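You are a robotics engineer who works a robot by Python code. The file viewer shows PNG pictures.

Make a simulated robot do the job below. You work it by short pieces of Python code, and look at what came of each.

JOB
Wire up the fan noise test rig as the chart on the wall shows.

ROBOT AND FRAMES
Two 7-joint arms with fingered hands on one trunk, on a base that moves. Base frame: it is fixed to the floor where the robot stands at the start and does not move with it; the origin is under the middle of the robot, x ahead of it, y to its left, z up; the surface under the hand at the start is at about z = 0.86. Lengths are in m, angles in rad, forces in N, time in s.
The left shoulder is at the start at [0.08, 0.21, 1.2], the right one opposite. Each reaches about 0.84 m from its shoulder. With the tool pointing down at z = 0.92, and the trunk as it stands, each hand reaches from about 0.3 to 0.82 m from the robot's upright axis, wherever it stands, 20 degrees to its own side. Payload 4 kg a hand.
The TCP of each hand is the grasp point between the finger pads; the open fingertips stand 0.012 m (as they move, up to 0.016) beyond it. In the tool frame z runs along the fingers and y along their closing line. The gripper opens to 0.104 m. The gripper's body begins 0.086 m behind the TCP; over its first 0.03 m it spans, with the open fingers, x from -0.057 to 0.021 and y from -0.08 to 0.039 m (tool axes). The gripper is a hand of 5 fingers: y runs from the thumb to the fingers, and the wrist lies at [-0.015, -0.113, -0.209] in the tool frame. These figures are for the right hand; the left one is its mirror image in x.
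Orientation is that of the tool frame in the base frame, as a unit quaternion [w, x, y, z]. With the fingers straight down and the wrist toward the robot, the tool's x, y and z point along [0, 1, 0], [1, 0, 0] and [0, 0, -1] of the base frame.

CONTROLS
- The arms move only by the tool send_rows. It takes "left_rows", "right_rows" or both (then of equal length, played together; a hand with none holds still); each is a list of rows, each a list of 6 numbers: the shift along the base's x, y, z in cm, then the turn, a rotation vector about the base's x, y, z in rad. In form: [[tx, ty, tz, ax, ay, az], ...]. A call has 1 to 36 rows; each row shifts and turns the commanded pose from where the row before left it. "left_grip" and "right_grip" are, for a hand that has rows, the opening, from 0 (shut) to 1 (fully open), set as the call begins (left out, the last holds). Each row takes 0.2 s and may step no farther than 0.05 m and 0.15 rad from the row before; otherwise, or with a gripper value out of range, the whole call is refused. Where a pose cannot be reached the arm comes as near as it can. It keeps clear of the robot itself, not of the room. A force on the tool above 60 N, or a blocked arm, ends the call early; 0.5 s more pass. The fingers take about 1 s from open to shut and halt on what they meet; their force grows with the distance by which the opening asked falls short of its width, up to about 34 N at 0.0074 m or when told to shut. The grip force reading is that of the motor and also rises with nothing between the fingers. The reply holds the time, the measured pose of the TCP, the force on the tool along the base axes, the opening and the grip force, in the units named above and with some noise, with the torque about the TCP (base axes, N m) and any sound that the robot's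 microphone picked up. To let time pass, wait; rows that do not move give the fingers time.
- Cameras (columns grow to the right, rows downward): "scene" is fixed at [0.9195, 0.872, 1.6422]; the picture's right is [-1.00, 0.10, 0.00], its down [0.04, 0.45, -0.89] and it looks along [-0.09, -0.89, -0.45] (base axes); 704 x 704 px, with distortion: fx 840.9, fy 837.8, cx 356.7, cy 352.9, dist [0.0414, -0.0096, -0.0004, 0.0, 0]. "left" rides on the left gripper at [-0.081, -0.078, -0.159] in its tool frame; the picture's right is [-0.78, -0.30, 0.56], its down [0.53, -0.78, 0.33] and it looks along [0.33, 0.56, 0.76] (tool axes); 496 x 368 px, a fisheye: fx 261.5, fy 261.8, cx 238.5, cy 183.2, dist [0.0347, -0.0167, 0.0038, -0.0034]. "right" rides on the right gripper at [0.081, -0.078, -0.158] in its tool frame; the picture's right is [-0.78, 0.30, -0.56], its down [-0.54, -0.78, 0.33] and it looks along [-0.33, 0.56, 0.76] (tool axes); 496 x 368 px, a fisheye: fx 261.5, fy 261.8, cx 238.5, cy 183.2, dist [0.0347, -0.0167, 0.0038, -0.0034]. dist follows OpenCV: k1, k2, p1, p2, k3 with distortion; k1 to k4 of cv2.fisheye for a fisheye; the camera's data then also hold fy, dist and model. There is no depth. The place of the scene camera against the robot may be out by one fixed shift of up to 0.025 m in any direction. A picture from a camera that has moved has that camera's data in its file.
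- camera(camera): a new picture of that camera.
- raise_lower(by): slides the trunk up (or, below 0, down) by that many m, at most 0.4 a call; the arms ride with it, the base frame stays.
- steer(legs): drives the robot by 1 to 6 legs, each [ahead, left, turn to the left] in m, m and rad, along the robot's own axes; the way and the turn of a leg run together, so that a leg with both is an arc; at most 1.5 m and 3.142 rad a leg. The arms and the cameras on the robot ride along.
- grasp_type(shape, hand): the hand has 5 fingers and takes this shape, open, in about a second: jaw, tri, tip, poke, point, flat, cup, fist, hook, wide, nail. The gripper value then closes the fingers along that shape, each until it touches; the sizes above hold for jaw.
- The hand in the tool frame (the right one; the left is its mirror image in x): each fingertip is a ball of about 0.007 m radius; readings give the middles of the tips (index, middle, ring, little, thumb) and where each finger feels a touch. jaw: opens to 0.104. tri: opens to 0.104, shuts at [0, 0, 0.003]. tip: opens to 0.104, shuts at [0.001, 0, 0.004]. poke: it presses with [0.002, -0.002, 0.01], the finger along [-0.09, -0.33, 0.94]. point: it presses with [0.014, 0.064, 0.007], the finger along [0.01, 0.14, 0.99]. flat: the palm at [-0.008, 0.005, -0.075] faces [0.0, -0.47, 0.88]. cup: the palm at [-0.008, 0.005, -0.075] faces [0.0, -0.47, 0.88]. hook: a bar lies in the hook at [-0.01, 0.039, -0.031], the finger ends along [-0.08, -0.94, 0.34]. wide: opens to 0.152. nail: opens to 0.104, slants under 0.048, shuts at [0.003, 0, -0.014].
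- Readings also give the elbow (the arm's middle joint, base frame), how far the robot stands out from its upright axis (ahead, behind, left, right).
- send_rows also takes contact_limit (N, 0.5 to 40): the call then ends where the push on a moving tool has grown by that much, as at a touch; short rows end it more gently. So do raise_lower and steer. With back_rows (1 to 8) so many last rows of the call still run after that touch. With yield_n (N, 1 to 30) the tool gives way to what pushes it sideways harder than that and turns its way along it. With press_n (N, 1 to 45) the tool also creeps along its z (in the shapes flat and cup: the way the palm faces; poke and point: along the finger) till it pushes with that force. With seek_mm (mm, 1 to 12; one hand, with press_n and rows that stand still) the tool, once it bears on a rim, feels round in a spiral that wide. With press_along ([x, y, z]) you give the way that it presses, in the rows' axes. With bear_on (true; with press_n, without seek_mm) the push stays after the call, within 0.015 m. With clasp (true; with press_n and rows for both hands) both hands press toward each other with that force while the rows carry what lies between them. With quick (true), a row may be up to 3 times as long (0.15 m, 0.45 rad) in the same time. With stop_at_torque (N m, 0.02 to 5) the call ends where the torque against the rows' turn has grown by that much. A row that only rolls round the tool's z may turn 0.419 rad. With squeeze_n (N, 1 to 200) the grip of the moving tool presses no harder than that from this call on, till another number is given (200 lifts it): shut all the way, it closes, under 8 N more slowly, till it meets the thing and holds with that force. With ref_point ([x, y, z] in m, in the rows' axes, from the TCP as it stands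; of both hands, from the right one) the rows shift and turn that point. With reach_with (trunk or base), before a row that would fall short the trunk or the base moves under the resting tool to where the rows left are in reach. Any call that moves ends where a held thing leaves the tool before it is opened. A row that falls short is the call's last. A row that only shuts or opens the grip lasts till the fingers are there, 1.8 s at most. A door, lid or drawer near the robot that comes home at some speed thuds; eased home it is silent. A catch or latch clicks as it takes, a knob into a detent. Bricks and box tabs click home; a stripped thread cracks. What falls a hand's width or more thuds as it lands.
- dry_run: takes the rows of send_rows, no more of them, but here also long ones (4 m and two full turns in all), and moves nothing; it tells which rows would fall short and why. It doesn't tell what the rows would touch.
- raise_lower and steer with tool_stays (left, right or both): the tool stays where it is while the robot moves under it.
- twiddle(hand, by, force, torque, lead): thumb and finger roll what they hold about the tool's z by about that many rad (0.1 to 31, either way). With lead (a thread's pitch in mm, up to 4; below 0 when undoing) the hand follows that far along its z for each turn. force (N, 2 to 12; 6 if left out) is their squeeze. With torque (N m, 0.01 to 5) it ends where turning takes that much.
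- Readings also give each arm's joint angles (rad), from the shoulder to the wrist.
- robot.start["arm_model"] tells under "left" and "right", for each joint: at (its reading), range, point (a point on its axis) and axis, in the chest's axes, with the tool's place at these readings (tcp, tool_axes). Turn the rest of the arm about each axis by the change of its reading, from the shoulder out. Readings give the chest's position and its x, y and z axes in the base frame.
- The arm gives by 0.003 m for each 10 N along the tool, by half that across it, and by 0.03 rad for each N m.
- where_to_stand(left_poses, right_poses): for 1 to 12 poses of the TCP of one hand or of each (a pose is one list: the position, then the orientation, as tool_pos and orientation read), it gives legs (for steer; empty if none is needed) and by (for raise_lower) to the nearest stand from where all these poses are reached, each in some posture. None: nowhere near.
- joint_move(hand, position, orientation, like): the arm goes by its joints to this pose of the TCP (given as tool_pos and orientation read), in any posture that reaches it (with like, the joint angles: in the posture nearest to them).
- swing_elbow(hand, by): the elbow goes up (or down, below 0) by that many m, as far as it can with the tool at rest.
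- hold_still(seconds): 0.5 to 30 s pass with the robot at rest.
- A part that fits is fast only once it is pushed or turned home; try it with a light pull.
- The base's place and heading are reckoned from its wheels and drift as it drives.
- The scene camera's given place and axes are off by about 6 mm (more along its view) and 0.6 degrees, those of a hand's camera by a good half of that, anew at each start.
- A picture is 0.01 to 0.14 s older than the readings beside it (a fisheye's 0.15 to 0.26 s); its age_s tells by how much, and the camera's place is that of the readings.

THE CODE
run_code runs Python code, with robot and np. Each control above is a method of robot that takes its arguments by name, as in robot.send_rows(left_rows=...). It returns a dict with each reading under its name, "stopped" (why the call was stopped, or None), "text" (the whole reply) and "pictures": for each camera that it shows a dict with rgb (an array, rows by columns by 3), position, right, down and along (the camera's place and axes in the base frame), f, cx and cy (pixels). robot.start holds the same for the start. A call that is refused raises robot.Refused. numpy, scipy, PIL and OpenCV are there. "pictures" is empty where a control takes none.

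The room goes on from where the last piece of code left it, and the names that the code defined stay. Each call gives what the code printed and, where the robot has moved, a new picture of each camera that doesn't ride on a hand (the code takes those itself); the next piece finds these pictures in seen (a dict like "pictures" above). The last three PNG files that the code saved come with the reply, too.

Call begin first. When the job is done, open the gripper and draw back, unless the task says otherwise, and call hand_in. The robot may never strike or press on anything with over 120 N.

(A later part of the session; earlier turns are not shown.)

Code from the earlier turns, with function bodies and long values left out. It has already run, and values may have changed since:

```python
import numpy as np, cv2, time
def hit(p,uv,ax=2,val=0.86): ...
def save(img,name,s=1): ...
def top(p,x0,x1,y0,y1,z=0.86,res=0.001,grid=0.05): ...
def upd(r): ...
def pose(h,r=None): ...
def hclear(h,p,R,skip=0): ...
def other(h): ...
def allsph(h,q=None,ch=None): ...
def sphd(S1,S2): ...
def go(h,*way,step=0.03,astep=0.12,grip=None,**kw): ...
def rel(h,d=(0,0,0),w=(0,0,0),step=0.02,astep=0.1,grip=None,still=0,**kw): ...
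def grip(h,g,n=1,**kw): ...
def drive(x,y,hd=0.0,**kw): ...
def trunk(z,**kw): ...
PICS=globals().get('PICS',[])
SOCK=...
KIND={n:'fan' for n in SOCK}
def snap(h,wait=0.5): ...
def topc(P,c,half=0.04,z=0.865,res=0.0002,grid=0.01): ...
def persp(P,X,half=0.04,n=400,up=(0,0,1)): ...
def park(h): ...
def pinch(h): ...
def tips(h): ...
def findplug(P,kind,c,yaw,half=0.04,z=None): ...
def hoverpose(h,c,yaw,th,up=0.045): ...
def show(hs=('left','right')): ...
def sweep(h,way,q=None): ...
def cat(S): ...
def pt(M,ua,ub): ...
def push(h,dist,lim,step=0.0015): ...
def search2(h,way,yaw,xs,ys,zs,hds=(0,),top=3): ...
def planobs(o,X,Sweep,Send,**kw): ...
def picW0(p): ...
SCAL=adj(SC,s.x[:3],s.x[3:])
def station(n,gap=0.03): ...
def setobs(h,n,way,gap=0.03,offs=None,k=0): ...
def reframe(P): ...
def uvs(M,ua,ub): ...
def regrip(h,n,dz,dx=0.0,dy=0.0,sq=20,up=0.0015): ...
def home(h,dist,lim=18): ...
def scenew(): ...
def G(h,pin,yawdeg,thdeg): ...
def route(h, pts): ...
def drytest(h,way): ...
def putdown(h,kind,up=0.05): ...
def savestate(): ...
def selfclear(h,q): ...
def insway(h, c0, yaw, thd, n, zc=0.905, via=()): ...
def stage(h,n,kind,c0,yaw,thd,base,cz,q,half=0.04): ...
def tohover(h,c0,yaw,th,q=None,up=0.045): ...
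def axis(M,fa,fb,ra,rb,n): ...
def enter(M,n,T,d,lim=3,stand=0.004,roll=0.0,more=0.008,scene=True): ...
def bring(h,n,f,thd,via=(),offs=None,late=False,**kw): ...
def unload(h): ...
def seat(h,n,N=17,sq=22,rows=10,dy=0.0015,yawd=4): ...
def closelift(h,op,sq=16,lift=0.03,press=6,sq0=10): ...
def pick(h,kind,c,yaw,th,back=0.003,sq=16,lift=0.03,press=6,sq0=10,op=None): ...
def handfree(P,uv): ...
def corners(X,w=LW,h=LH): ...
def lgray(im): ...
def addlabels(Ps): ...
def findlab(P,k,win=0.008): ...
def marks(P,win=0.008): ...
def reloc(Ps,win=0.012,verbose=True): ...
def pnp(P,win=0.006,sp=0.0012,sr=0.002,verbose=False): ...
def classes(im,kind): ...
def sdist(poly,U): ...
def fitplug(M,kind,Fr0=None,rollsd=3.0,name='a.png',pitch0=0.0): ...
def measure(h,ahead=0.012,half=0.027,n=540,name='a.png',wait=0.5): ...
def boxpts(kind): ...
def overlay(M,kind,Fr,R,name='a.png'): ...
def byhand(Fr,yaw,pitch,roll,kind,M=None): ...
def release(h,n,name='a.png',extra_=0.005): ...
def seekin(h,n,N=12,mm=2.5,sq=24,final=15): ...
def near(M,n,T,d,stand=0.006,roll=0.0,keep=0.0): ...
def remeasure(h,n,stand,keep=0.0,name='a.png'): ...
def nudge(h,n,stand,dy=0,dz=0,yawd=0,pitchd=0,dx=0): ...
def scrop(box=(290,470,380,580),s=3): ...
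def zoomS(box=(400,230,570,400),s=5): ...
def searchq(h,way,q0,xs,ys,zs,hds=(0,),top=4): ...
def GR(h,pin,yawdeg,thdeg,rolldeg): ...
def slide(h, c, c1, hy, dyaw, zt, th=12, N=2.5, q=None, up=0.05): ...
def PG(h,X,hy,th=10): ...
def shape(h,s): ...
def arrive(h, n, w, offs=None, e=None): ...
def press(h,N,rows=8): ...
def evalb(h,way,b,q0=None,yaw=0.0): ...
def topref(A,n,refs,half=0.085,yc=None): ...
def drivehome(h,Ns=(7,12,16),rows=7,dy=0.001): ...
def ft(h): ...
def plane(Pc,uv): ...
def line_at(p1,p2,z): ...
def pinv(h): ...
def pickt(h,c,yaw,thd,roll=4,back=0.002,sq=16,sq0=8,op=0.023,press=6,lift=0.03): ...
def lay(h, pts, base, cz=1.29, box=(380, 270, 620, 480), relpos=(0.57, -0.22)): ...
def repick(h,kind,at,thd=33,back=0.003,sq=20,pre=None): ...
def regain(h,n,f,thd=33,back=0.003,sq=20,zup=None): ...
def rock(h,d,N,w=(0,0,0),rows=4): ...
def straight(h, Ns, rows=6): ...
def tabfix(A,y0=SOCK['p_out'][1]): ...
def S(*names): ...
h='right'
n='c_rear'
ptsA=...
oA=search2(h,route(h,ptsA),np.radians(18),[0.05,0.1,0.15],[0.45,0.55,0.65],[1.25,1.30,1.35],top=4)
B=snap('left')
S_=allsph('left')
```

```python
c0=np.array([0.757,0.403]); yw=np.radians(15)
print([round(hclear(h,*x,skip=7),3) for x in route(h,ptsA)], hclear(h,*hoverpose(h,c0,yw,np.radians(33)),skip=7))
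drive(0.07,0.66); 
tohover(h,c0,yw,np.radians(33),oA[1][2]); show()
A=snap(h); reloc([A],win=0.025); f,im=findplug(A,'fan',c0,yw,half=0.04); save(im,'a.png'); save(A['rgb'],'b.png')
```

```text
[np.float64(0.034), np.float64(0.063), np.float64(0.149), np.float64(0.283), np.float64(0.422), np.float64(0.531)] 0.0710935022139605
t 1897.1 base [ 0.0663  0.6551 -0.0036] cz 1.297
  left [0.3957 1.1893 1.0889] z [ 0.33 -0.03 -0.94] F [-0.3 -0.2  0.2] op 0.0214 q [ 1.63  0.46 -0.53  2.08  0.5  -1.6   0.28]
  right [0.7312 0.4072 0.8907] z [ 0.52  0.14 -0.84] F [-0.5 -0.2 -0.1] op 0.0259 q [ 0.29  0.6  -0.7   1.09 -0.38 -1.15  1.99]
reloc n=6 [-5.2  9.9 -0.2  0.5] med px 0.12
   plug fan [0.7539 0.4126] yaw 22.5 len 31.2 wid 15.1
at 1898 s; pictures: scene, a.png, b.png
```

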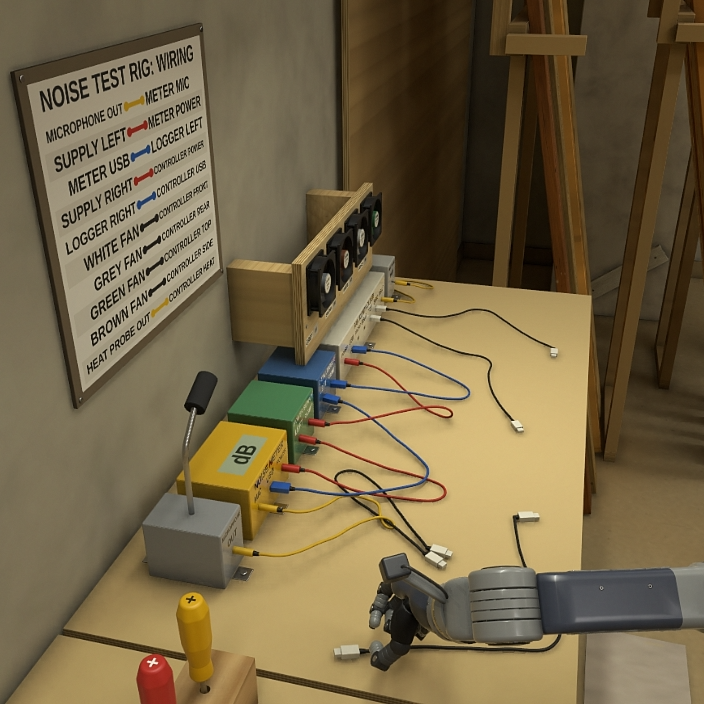

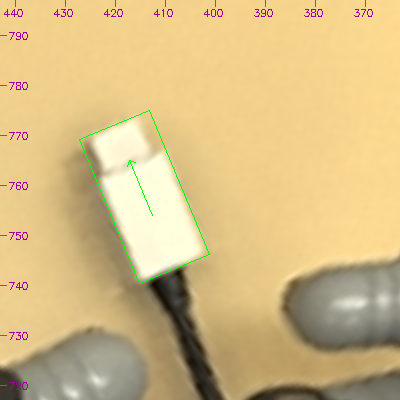

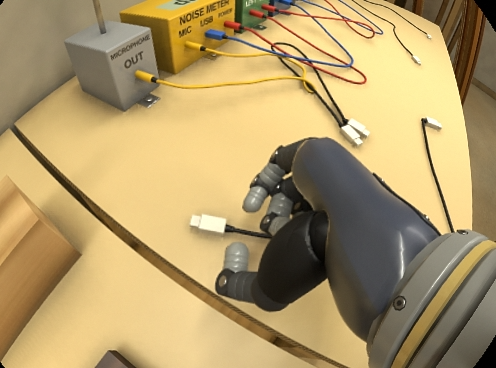

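```python
ok=pick(h,'fan',f[0],f[1],np.radians(33),sq=20,back=0.003); print(ok)
ptsA=[([0.72,0.385,1.0],15,45),([0.67,0.35,1.15],10,55),([0.64,0.28,1.30],5,62),([0.63,0.2,1.44],0,66)]
if ok:
    w=route(h,ptsA); print(drytest(h,w)); go(h,*w,step=0.018); upd(robot.hold_still(seconds=1)); tips(h)
```

```text
[stopped in row 6 (right hand): contact]
   touch [(-0.3, 10.9, -10.8), None, None, (-50.3, 16.2, -38.5), (0.9, -13.0, -12.0)] op 0.0115 gf 9.1 F [-0.1 -0.1  5.2] pinch [0.7513 0.412  0.8671] 
   touch [(0.9, 6.2, -11.7), None, None, None, (0.6, -8.5, -11.3)] op 0.0081 gf 9.2 F [-0.8  0.6  0.4] pinch [0.75   0.4121 0.8946] 
True
True
   touch [(4.3, 5.7, -12.5), None, None, None, (2.9, -8.5, -12.8)] op 0.0086 gf 9.4 F [-0.1 -0.1 -0.3] pinch [0.6312 0.1995 1.4397]
at 1916 s; pictures: scene
```

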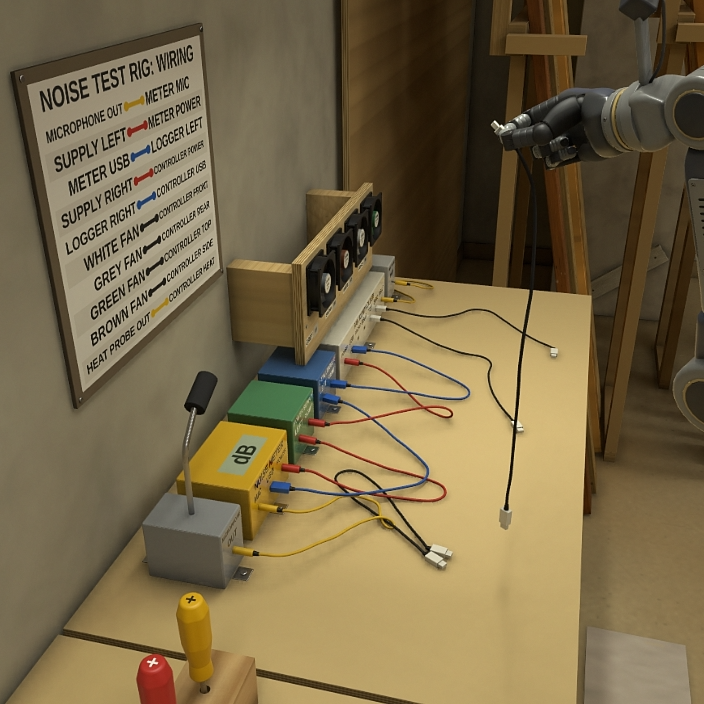

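```python
drive(0.05,0.28); drive(0.05,0.10,tool_stays='right')
w=route(h,[(pinch(h),0,66),([0.57,-0.18,1.44],65,66)])[1:]; print(drytest(h,w)); go(h,*w,step=0.015,astep=0.07); upd(robot.hold_still(seconds=2)); tips(h); show()
save(zoomS((480,320,600,460),7),'a.png')
```

```text
True
   touch [(1.9, 5.9, -12.2), None, None, None, (2.3, -7.9, -13.6)] op 0.0087 gf 9.0 F [ 0.1  0.  -0.3] pinch [ 0.5695 -0.1805  1.4396] 
t 1931.2 base [ 0.0507  0.1061 -0.0041] cz 1.3001
  left [0.381  0.6396 1.0892] z [ 0.33 -0.03 -0.94] F [-0.  0.  0.] op 0.0214 q [ 1.63  0.46 -0.53  2.08  0.5  -1.6   0.28]
  right [ 0.5764 -0.1704  1.431 ] z [ 0.39  0.83 -0.41] F [ 0.1  0.  -0.3] op 0.0087 q [ 0.55  1.33  0.11  1.62  0.94 -1.88  1.08]
at 1931 s; pictures: scene, a.png
```

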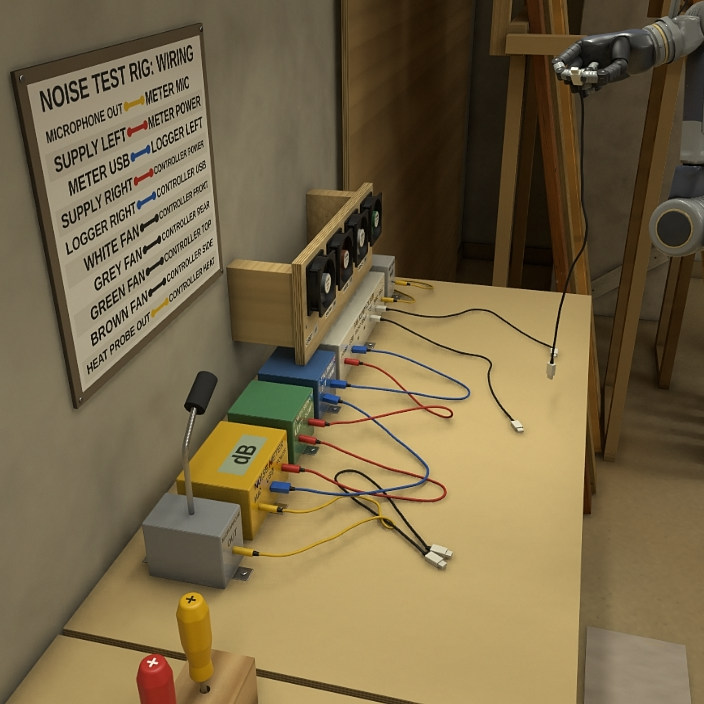

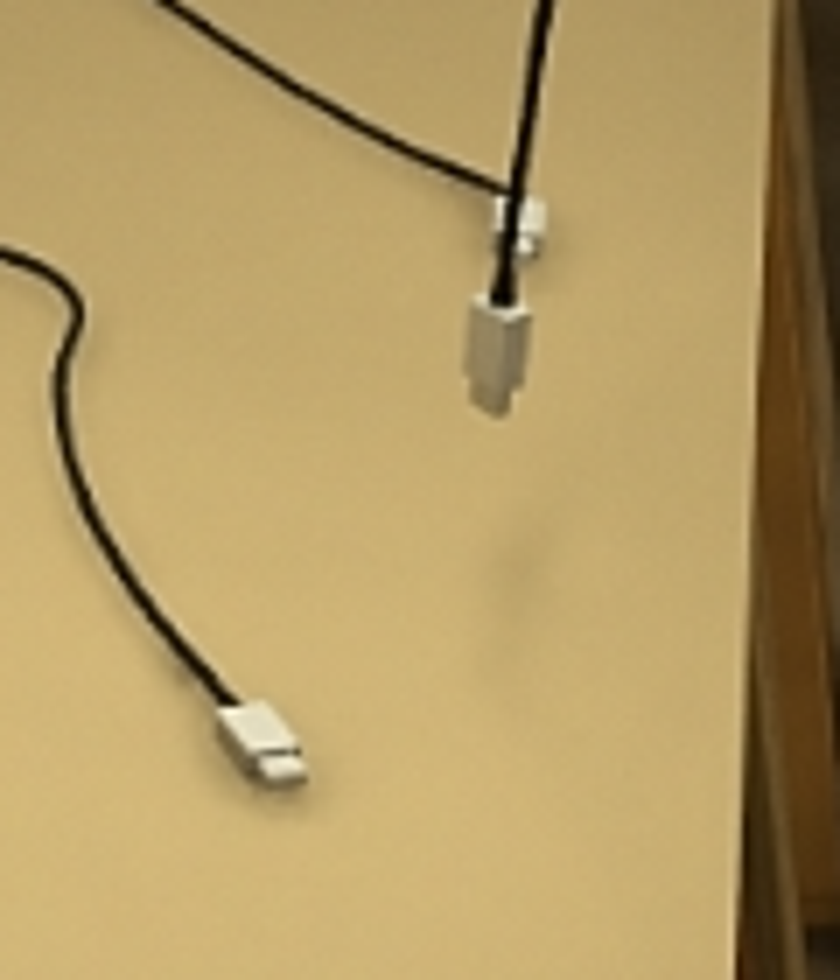

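```python
print(hit(SCAL,[[550.5,379]],1,-0.23),hit(SCAL,[[550.5,379]],1,-0.21))
ptsB=[([0.57,-0.18,1.44],65,66),([0.565,-0.16,1.42],80,66),([0.565,-0.17,1.385],80,68),([0.565,-0.24,1.33],80,64),([0.58,-0.33,1.25],70,58),([0.61,-0.385,1.17],45,52),([0.68,-0.405,1.10],18,46),([0.76,-0.395,1.0],0,38)]
w=route(h,ptsB)[1:]; print(len(w),drytest(h,w))
go(h,w[0],step=0.01); upd(robot.hold_still(seconds=1)); go(h,w[1],step=0.008); go(h,w[2],step=0.01); save(zoomS((440,290,600,460),6),'a.png'); tips(h)
```

```text
[[ 0.5601 -0.23    0.92  ]] [[ 0.5602 -0.21    0.9308]]
7 True
   touch [(3.8, 5.5, -12.4), None, None, None, (2.8, -7.6, -14.2)] op 0.0086 gf 8.8 F [0.1 0.  0. ] pinch [ 0.5648 -0.2424  1.3308]
at 1938 s; pictures: scene, a.png
```

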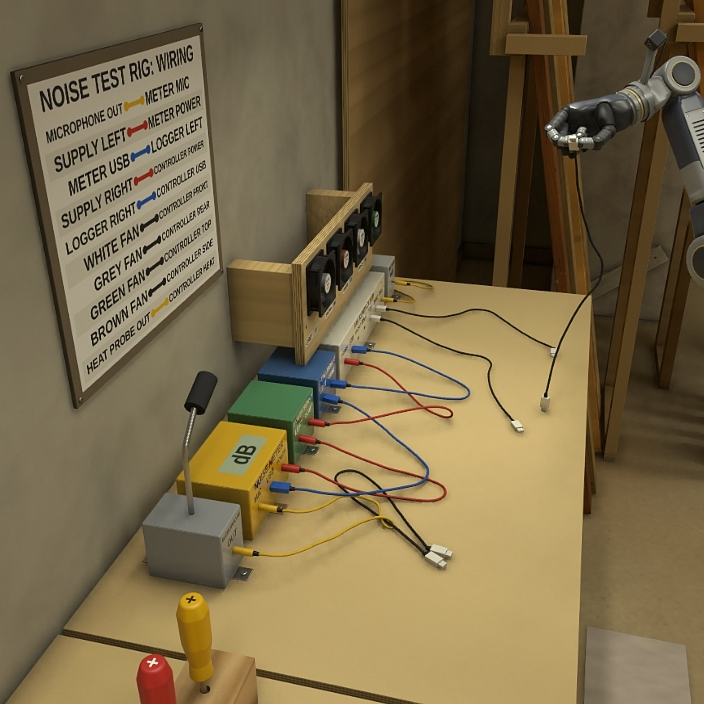

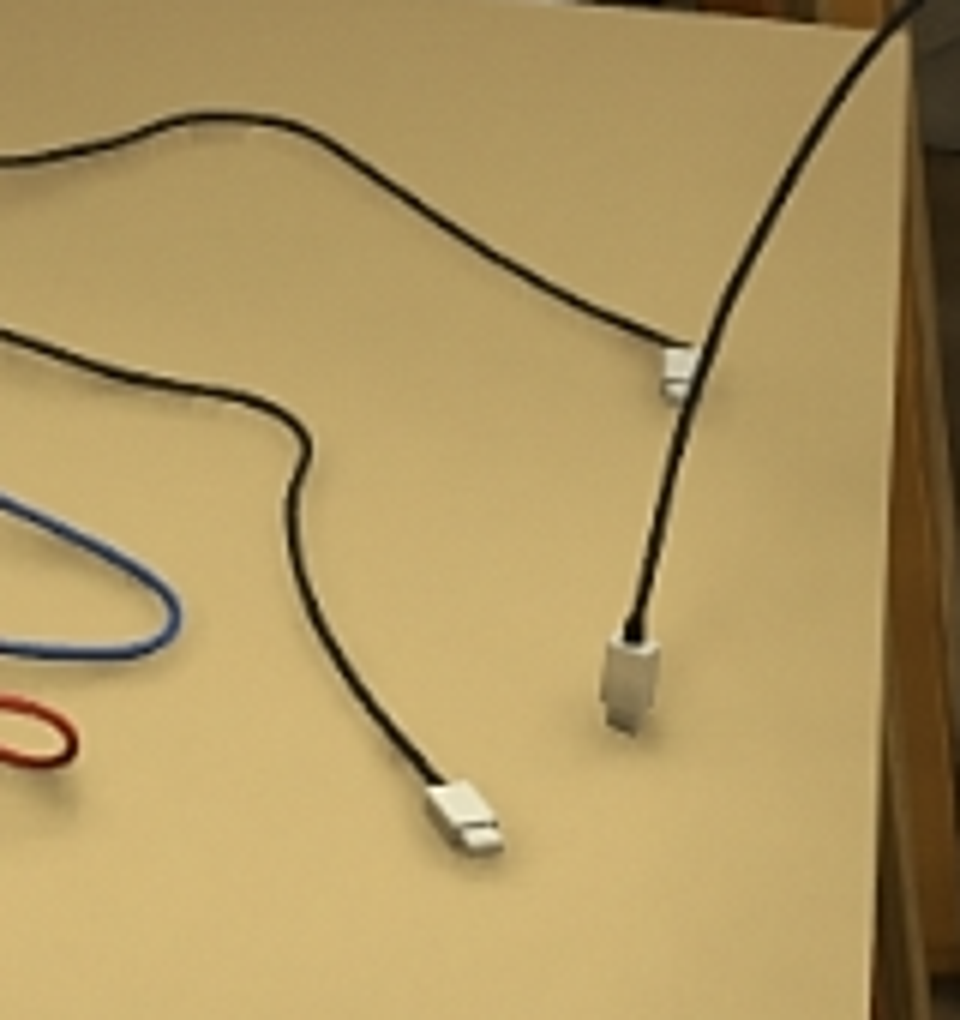

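```python
ptsB=[([0.565,-0.24,1.33],80,64),([0.60,-0.35,1.30],70,60),([0.635,-0.41,1.23],50,55),([0.69,-0.425,1.13],22,48),([0.76,-0.40,1.0],0,38)]
w=route(h,ptsB)[1:]; print(len(w),drytest(h,w))
go(h,*w[:2],step=0.012); z1=zoomS((420,250,610,460),4); go(h,*w[2:],step=0.015); save(np.hstack([z1,zoomS((420,250,610,460),4)]),'a.png'); tips(h)
```

```text
4 True
   touch [(2.9, 6.2, -13.2), None, None, None, (3.0, -8.3, -12.6)] op 0.0086 gf 8.6 F [ 0.1 -0.3 -0.1] pinch [ 0.7601 -0.3999  1.0007]
at 1946 s; pictures: scene, a.png
```

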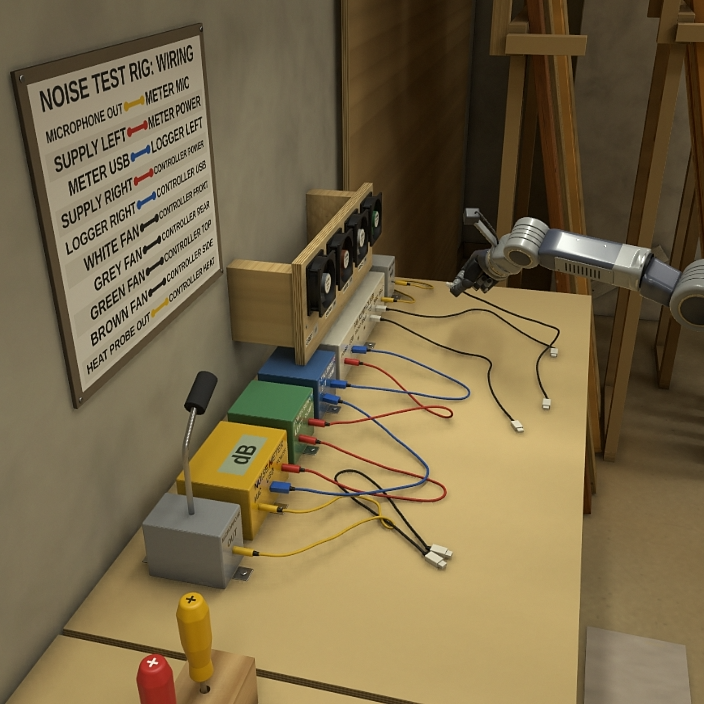

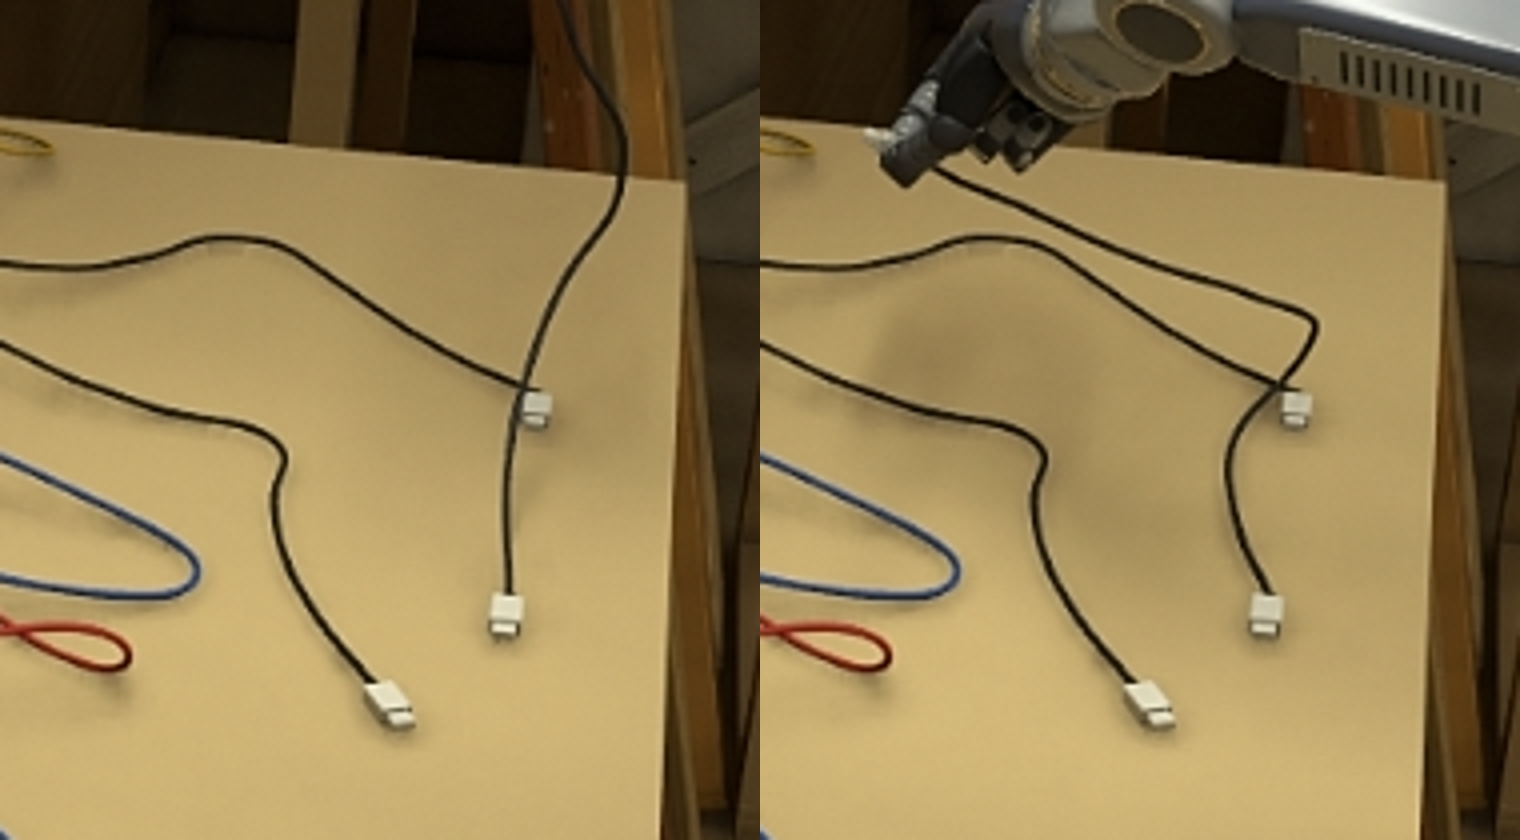

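```python
drive(0.255,SOCK[n][1]+0.35,tool_stays='right'); trunk(1.25,tool_stays='right'); tips(h)
st=station(n)
M=arrive(h,n,[G(h,st-[0.04,0,-0.005],0,33),G(h,st,0,33)])
```

```text
touch [(3.0, 6.1, -13.4), None, None, None, (2.8, -7.9, -12.8)] op 0.0086 gf 9.2 F [-0.4 -0.5 -1.2] pinch [ 0.761  -0.3964  1.003 ] 
   touch [(3.2, 6.4, -12.3), None, None, None, (2.7, -7.7, -13.4)] op 0.0086 gf 9.1 F [-0.   0.2 -0.3] pinch [ 0.8472 -0.389   0.9078] 
reloc n=15 [  3.5 -10.    0.7  -5.4] med px 0.11
  obs 8 5.21 [ 0.7415 -0.1803  1.0243] [-0.   -0.85  0.52] [ 0.03  0.48 -0.44  1.18  1.65 -1.25  1.74] (-0.08, 0.38, 0.1) (347, 55) socks 1
   posture differs by 0.47
   touch [(3.4, 6.1, -13.4), None, None, None, (4.4, -7.5, -13.6)] op 0.0086 gf 9.2 F [-0.  -0.  -0.2] pinch [ 0.8903 -0.3899  0.9025] 
   marks seen 11 9 c [ 0.9023 -0.3899  0.8995]
at 1962 s; pictures: scene, a.png
```

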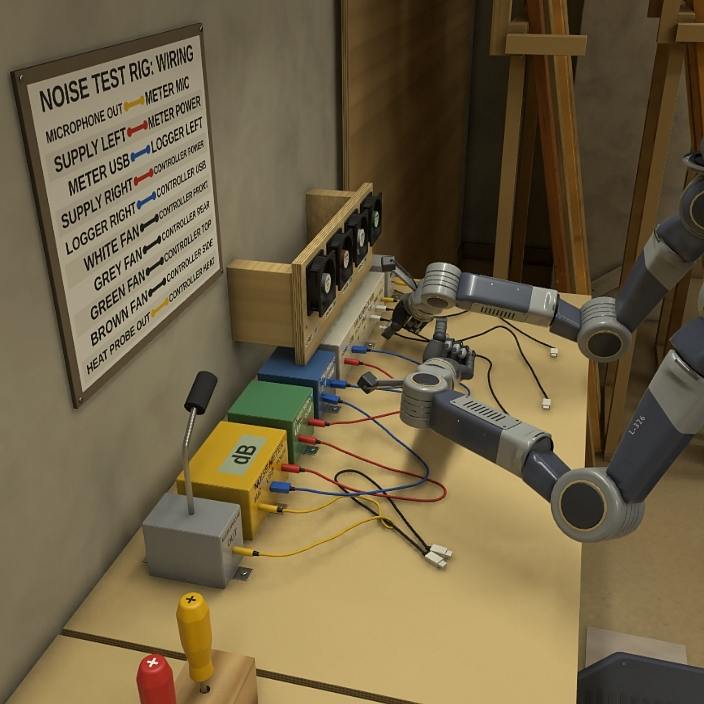

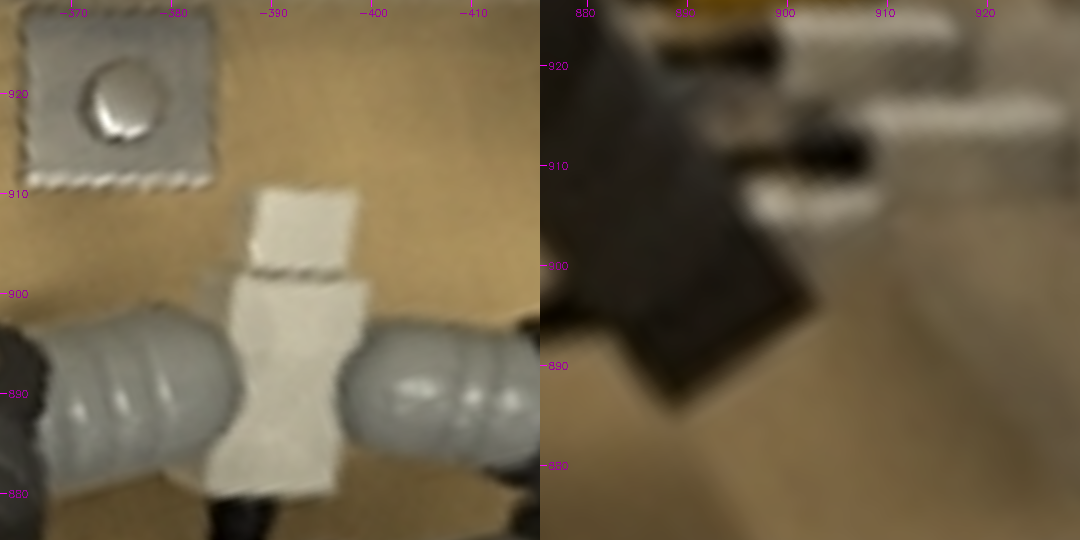

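```python
save(topc(M['A'],[0.85,-0.37],0.09,z=0.87,res=0.0004),'b.png')
w=[G(h,[0.84,-0.362,0.895],0,25)]
print(sphd(cat(sweep(h,[pose(h)]+w)),allsph('left')))
```

```text
0.037272568930137105
at 1962 s; pictures: b.png
```

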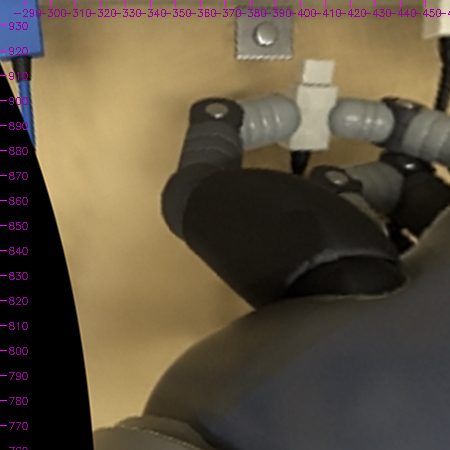

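```python
OBS=pose('left'); rel('left',[-0.01,0.045,0.01])
f=repick(h,'fan',[0.85,-0.365],pre=24); save(PICS[-1]['rgb'],'b.png')
```

```text
[stopped in row 5 (right hand): contact]
   plug fan [ 0.8528 -0.3705] yaw 11.0 len 30.5 wid 14.9
at 1972 s; pictures: scene, c.png, b.png
```

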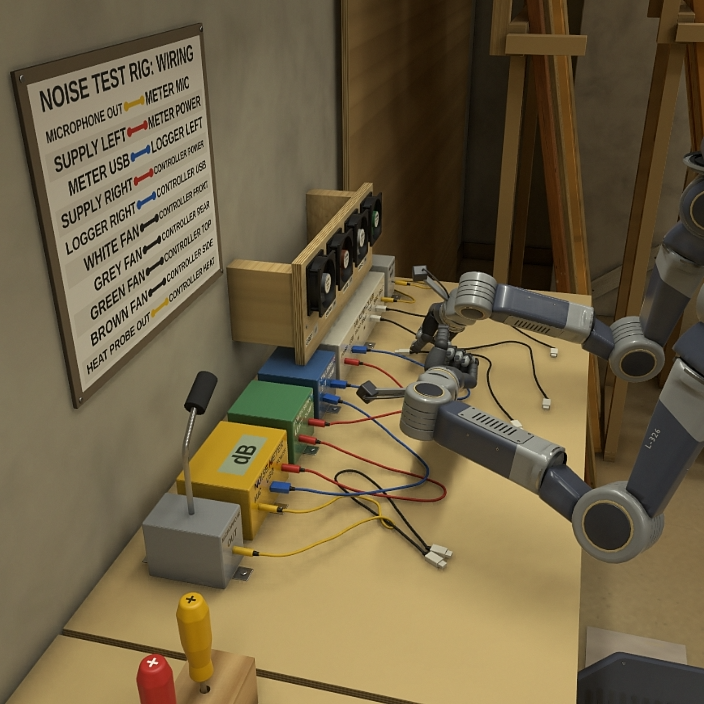

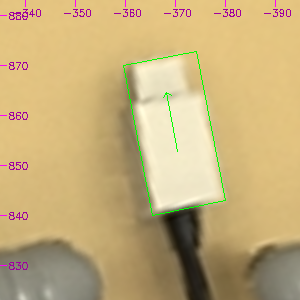

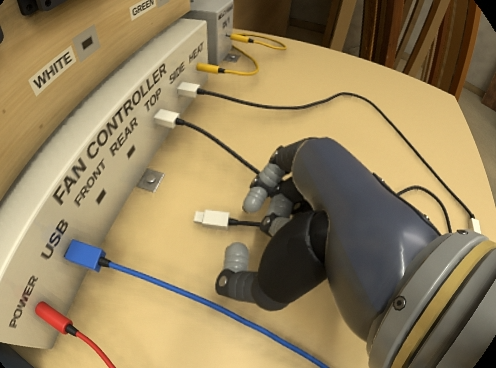

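```python
def regain2(h,n,f,thd=33,back=0.003,sq=20,obs=None):
    kind=KIND[n]; st=station(n); yd=np.degrees(f[1])
    w=route(h,[([f[0][0],f[0][1],0.868],yd,thd),([f[0][0],f[0][1],0.897],yd,thd),(st-[0.025,0,0],0,thd),(st,0,thd)])
    print('   gap to other hand %.3f'%sphd(cat(sweep(h,[pose(h)]+w)),allsph(other(h))))
    if not drytest(h,w): return None
    if not pick(h,kind,f[0],f[1],np.radians(thd),sq=sq,back=back): return None
    go(h,*w[2:],step=0.015)
    if obs is not None: go(other(h),obs)
    return measure(h,wait=0.8)
M=regain2(h,n,f,obs=OBS)
```

```text
gap to other hand 0.094
   [stopped in row 6 (right hand): contact]
   touch [(-0.2, 10.7, -9.6), None, (-33.7, 22.9, -29.4), (-49.7, 16.5, -39.1), (1.0, -13.2, -11.8)] op 0.0118 gf 8.7 F [ 0.1 -0.3  5.3] pinch [ 0.8502 -0.3722  0.8688] 
   touch [(2.9, 6.3, -12.8), None, None, None, (2.1, -8.3, -14.3)] op 0.0072 gf 8.9 F [ 0.3  0.5 -0.1] pinch [ 0.85   -0.3701  0.8962] 
   touch [(2.4, 5.7, -13.1), None, None, None, (1.9, -8.0, -13.3)] op 0.0072 gf 8.7 F [-0.1 -0.3 -0.1] pinch [ 0.8889 -0.3893  0.903 ] 
   marks seen 10 11 c [ 0.9009 -0.3893  0.9   ]
at 1983 s; pictures: scene, a.png
```

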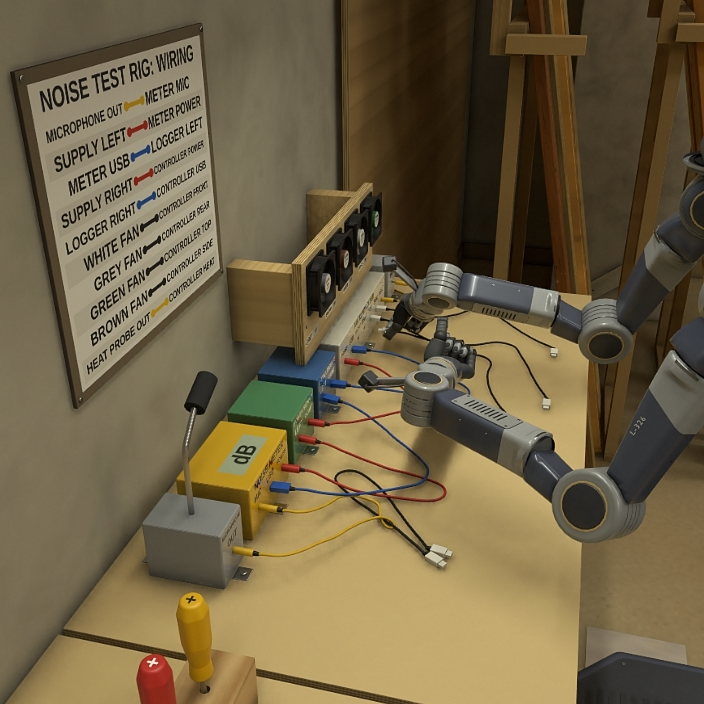

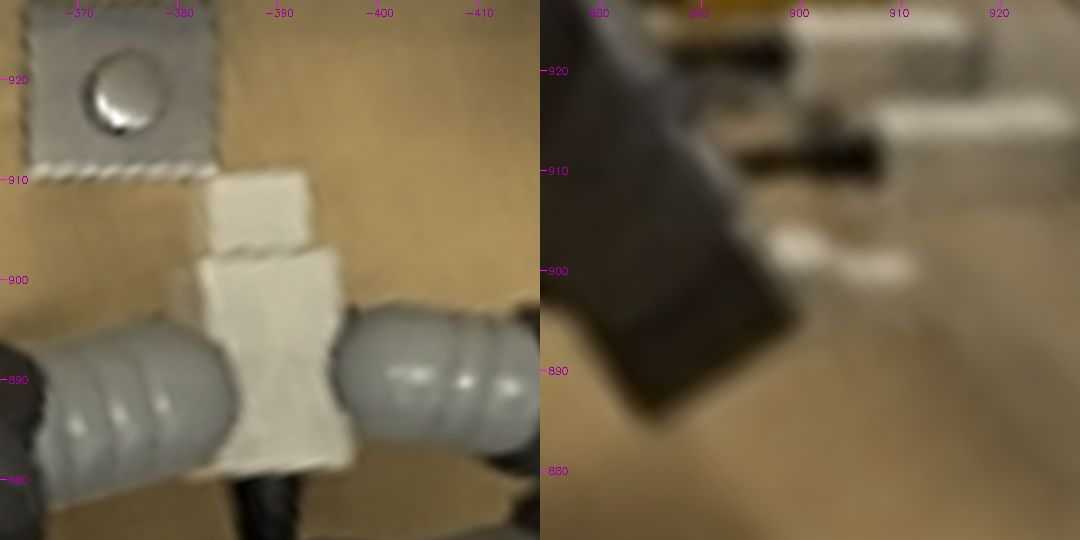

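```python
Fr=pt(M,(252,257),(824,288)); T,d,roll=byhand(Fr,4.0,-2,0,'fan',M)
```

```text
pt [ 0.9022 -0.3882  0.8985] [array([0.2, 0. ]), array([ 0.1, -0.1])]
at 1983 s; pictures: b.png
```

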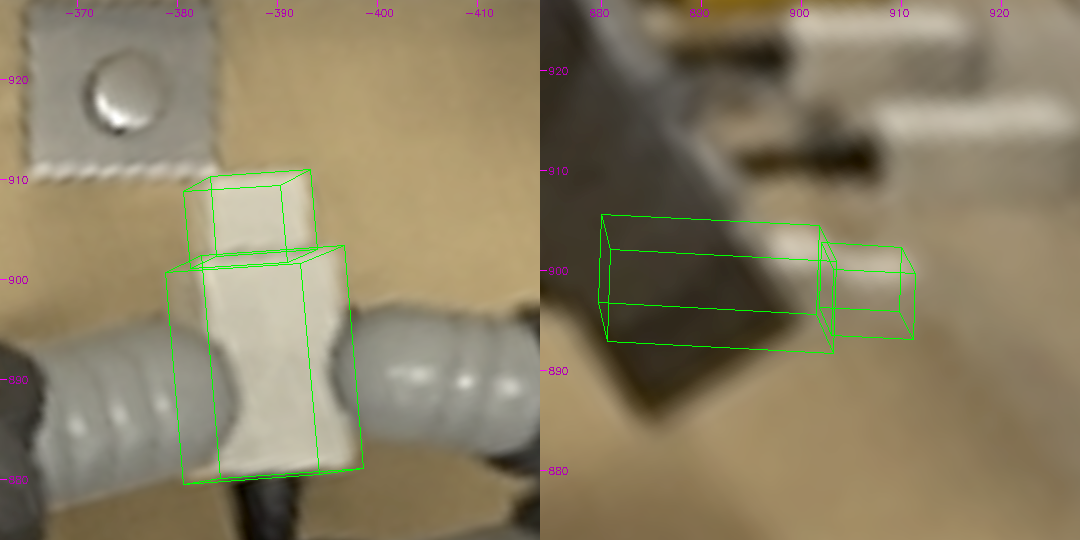

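```python
T,d,roll=byhand(Fr+[0,0.0001,-0.0003],3.8,-2,0,'fan'); M2=near(M,n,T,d,stand=0.005)
```

```text
pitch -2.0 yaw 3.8 new tilt 35.1 clear 0.013
   observer aside 0.00 gap 0.049
   arrival error [ 1.3 -0.5 -1.7]
   touch [(3.6, 6.2, -12.6), None, None, None, (2.6, -7.2, -14.2)] op 0.0072 gf 9.0 F [ 0.4 -0.  -0.5] pinch [ 0.9148 -0.3895  0.903 ] 
   marks 6 11
at 1984 s; pictures: scene, a.png
```

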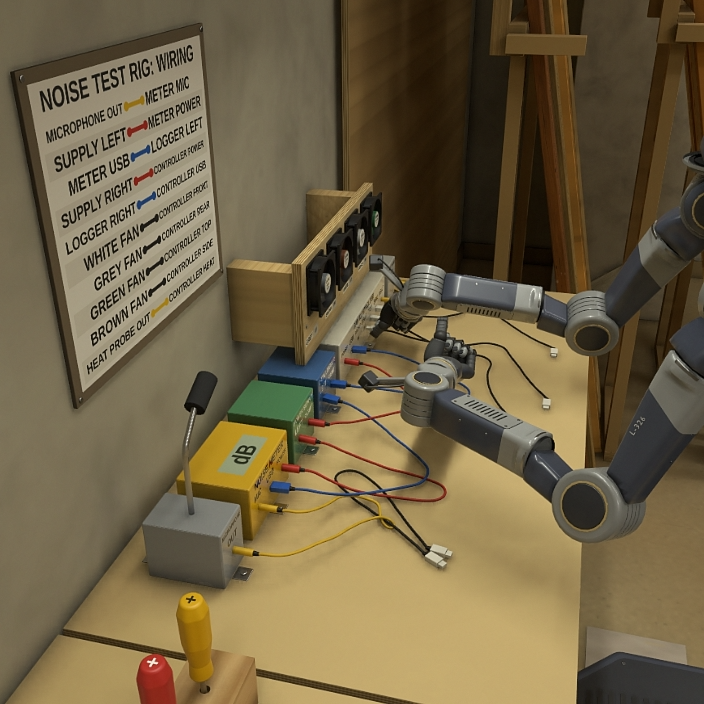

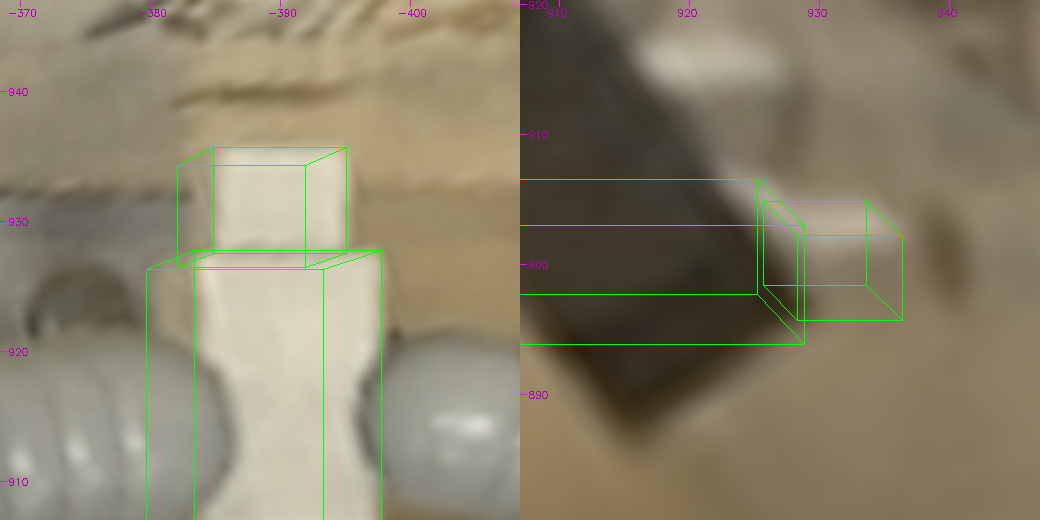

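```python
rel(h,[0,0.0002,-0.0002],still=1); m,r=push(h,0.011,2.5,step=0.0008); M2=remeasure(h,n,0.005-m)
```

```text
[stopped in row 11 (right hand): contact]
   moved [5.2 0.9 2.3]
   touch [(2.7, 6.7, -12.0), None, None, None, (2.1, -7.7, -13.5)] op 0.0071 gf 16.1 F [-0.6  0.6  0.1] pinch [ 0.9198 -0.3886  0.9052] 
   touch [(4.0, 6.3, -12.5), None, None, None, (3.2, -8.2, -14.5)] op 0.0068 gf 9.0 F [-1.2 -0.3 -0.1] pinch [ 0.9196 -0.3892  0.9051] 
   marks 6 9
at 1988 s; pictures: scene, a.png
```

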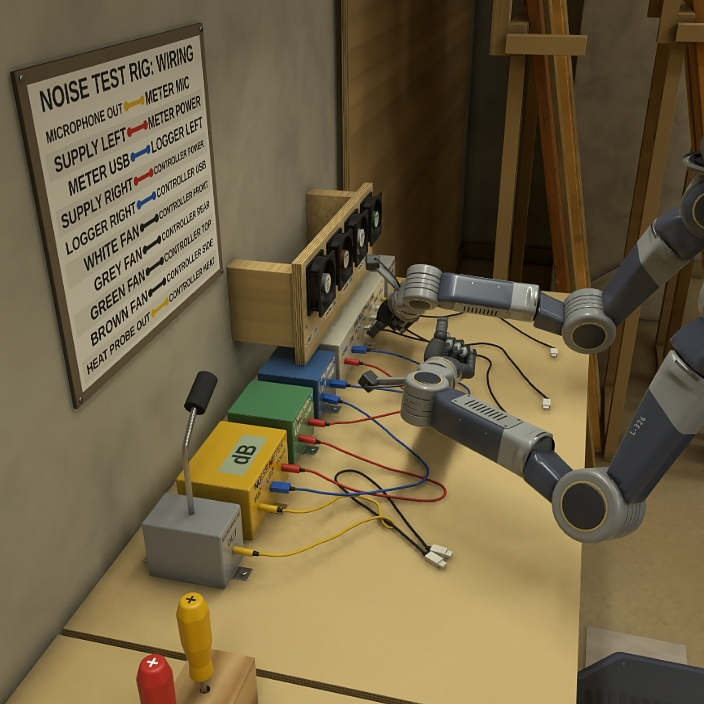

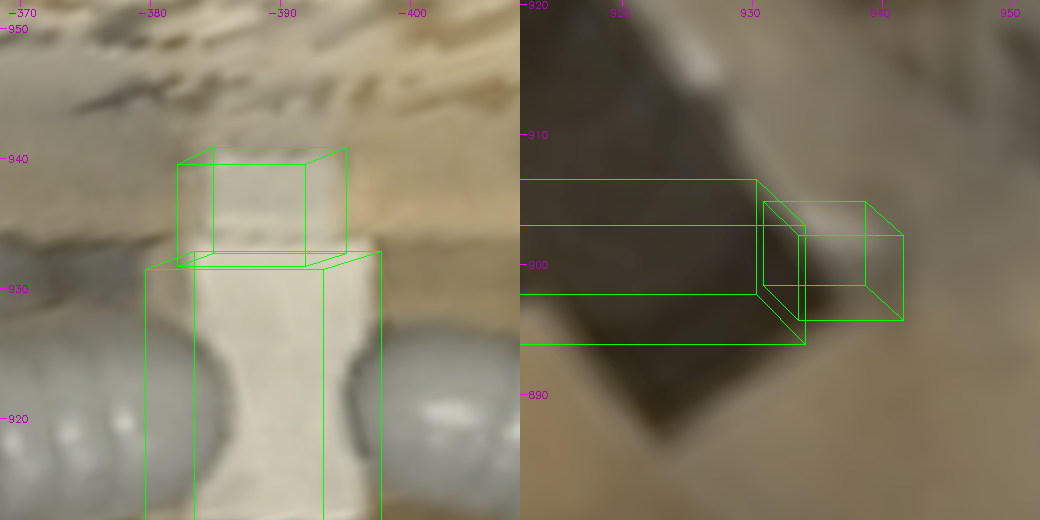

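```python
rel(h,[0,0,-0.001]); grip(h,0.0,squeeze_n=24); ok=straight(h,(6,11,15,18)); print(ok); M2=remeasure(h,n,-0.008)
```

```text
N 6 moved [ 3.3 -1.2 -0.7]
   touch [(2.0, 5.8, -10.8), None, None, None, (0.2, -8.1, -12.9)] op 0.0064 gf 23.6 F [-3.6  0.2  0.6] pinch [ 0.9233 -0.389   0.903 ] 
   N 11 moved [ 0.7 -0.6 -0.8]
   touch [(2.6, 5.7, -12.1), None, None, None, (2.1, -7.7, -14.4)] op 0.0065 gf 23.9 F [-8.1  0.3  0.5] pinch [ 0.924  -0.3896  0.9023] 
   [heard: snap]
   N 15 moved [ 4.5  0.9 -0.5]
   touch [(1.6, 6.2, -11.5), None, None, None, (2.6, -7.8, -13.9)] op 0.0066 gf 24.1 F [-10.9   0.6   1.6] pinch [ 0.9286 -0.3887  0.9018] HEARD snap
True
   touch [(1.9, 6.0, -12.1), None, None, None, (0.8, -7.8, -13.5)] op 0.0069 gf 23.6 F [-10.8   0.8   1.7] pinch [ 0.9288 -0.3886  0.9017] 
   marks 5 8
at 1994 s; pictures: scene, a.png
```

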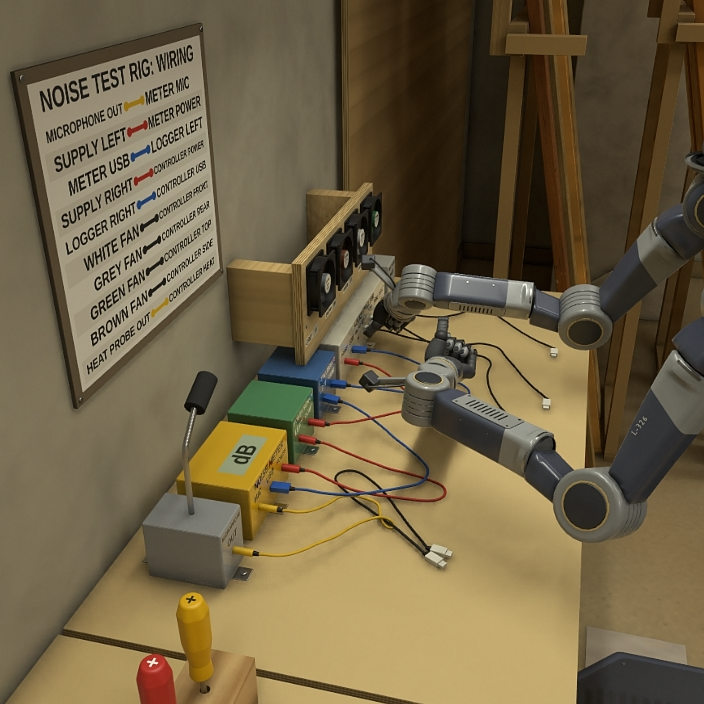

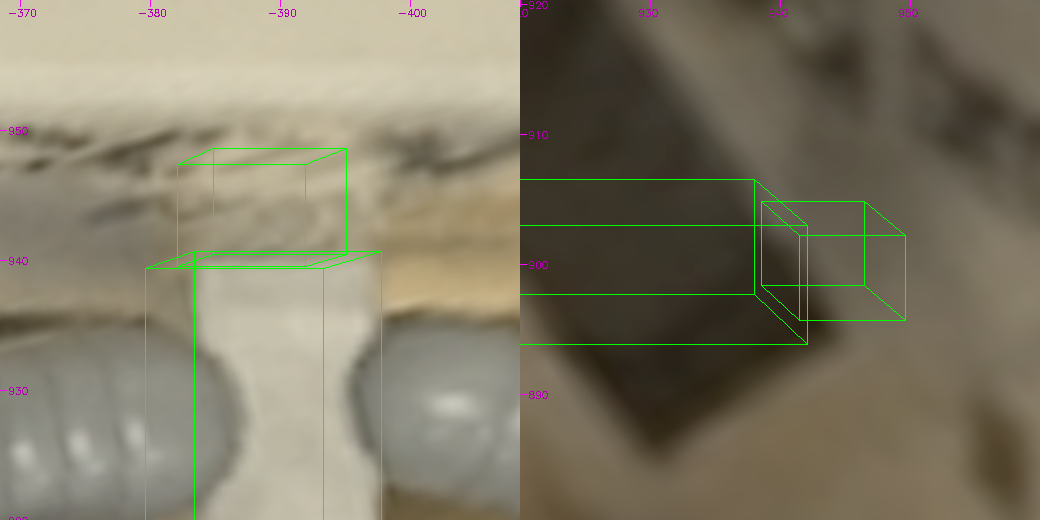

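```python
release(h,n,extra_=0.006,name='b.png'); rel('left',[-0.06,0.03,0.08]); park('left'); go(h,G(h,[0.76,-0.40,1.08],0,33),step=0.04)
drive(0.12,SOCK[n][1]+0.35); drive(0.12,0.42)
save(top(scenew(),0.45,1.0,-0.85,0.5,res=0.0012),'a.png'); show()
```

```text
t 2011.1 base [ 0.1219  0.4097 -0.0106] cz 1.2499
  left [0.4628 0.9379 1.0396] z [ 0.32 -0.02 -0.95] F [-0.1  0.3  0.4] op 0.0214 q [ 1.6   0.45 -0.54  2.09  0.46 -1.6   0.3 ]
  right [0.6305 0.0571 1.0687] z [ 0.55 -0.   -0.84] F [-0.3  0.7  0.5] op 0.02 q [ 0.35  0.57 -0.33  1.95 -0.48 -1.88  1.44]
at 2011 s; pictures: scene, b.png, a.png
```

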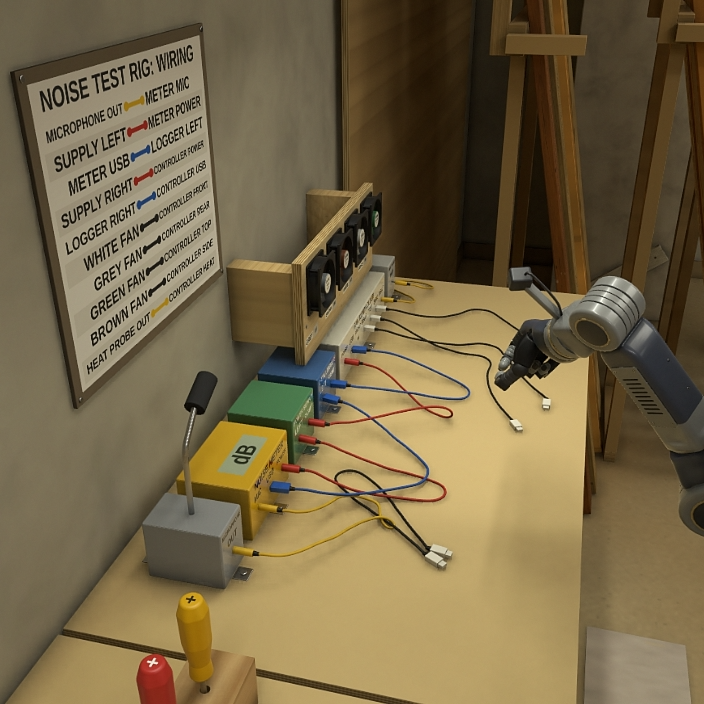

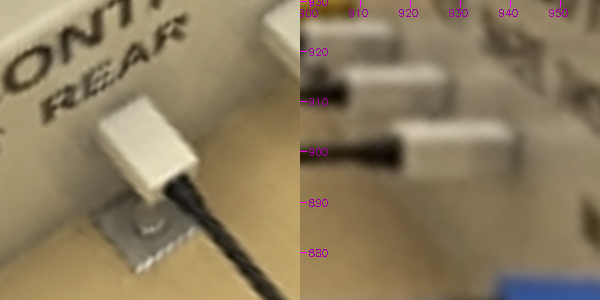

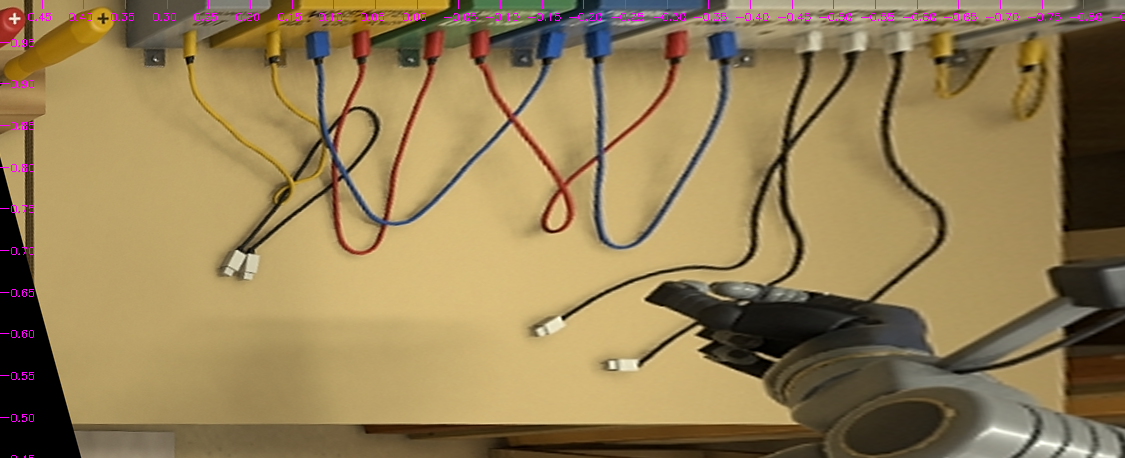

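```python
go(h,hoverpose(h,[0.735,0.15],0.0,np.radians(30),up=0.075),step=0.03); A=snap(h); reloc([A],win=0.02)
go(h,hoverpose(h,[0.735,0.10],np.radians(50),np.radians(30),up=0.06),step=0.03); A2=snap(h)
save(np.hstack([persp(A,[0.78,0.15,0.865],0.06,600),persp(A2,[0.78,0.15,0.865],0.06,600)]),'a.png')
save(np.hstack([topc(A,[0.78,0.15],0.12,res=0.0004,grid=0.02),topc(A2,[0.78,0.15],0.12,res=0.0004,grid=0.02)]),'b.png')
```

```text
reloc n=10 [-0.5  4.7 -0.5  1.5] med px 0.11
at 2017 s; pictures: scene, a.png, b.png
```

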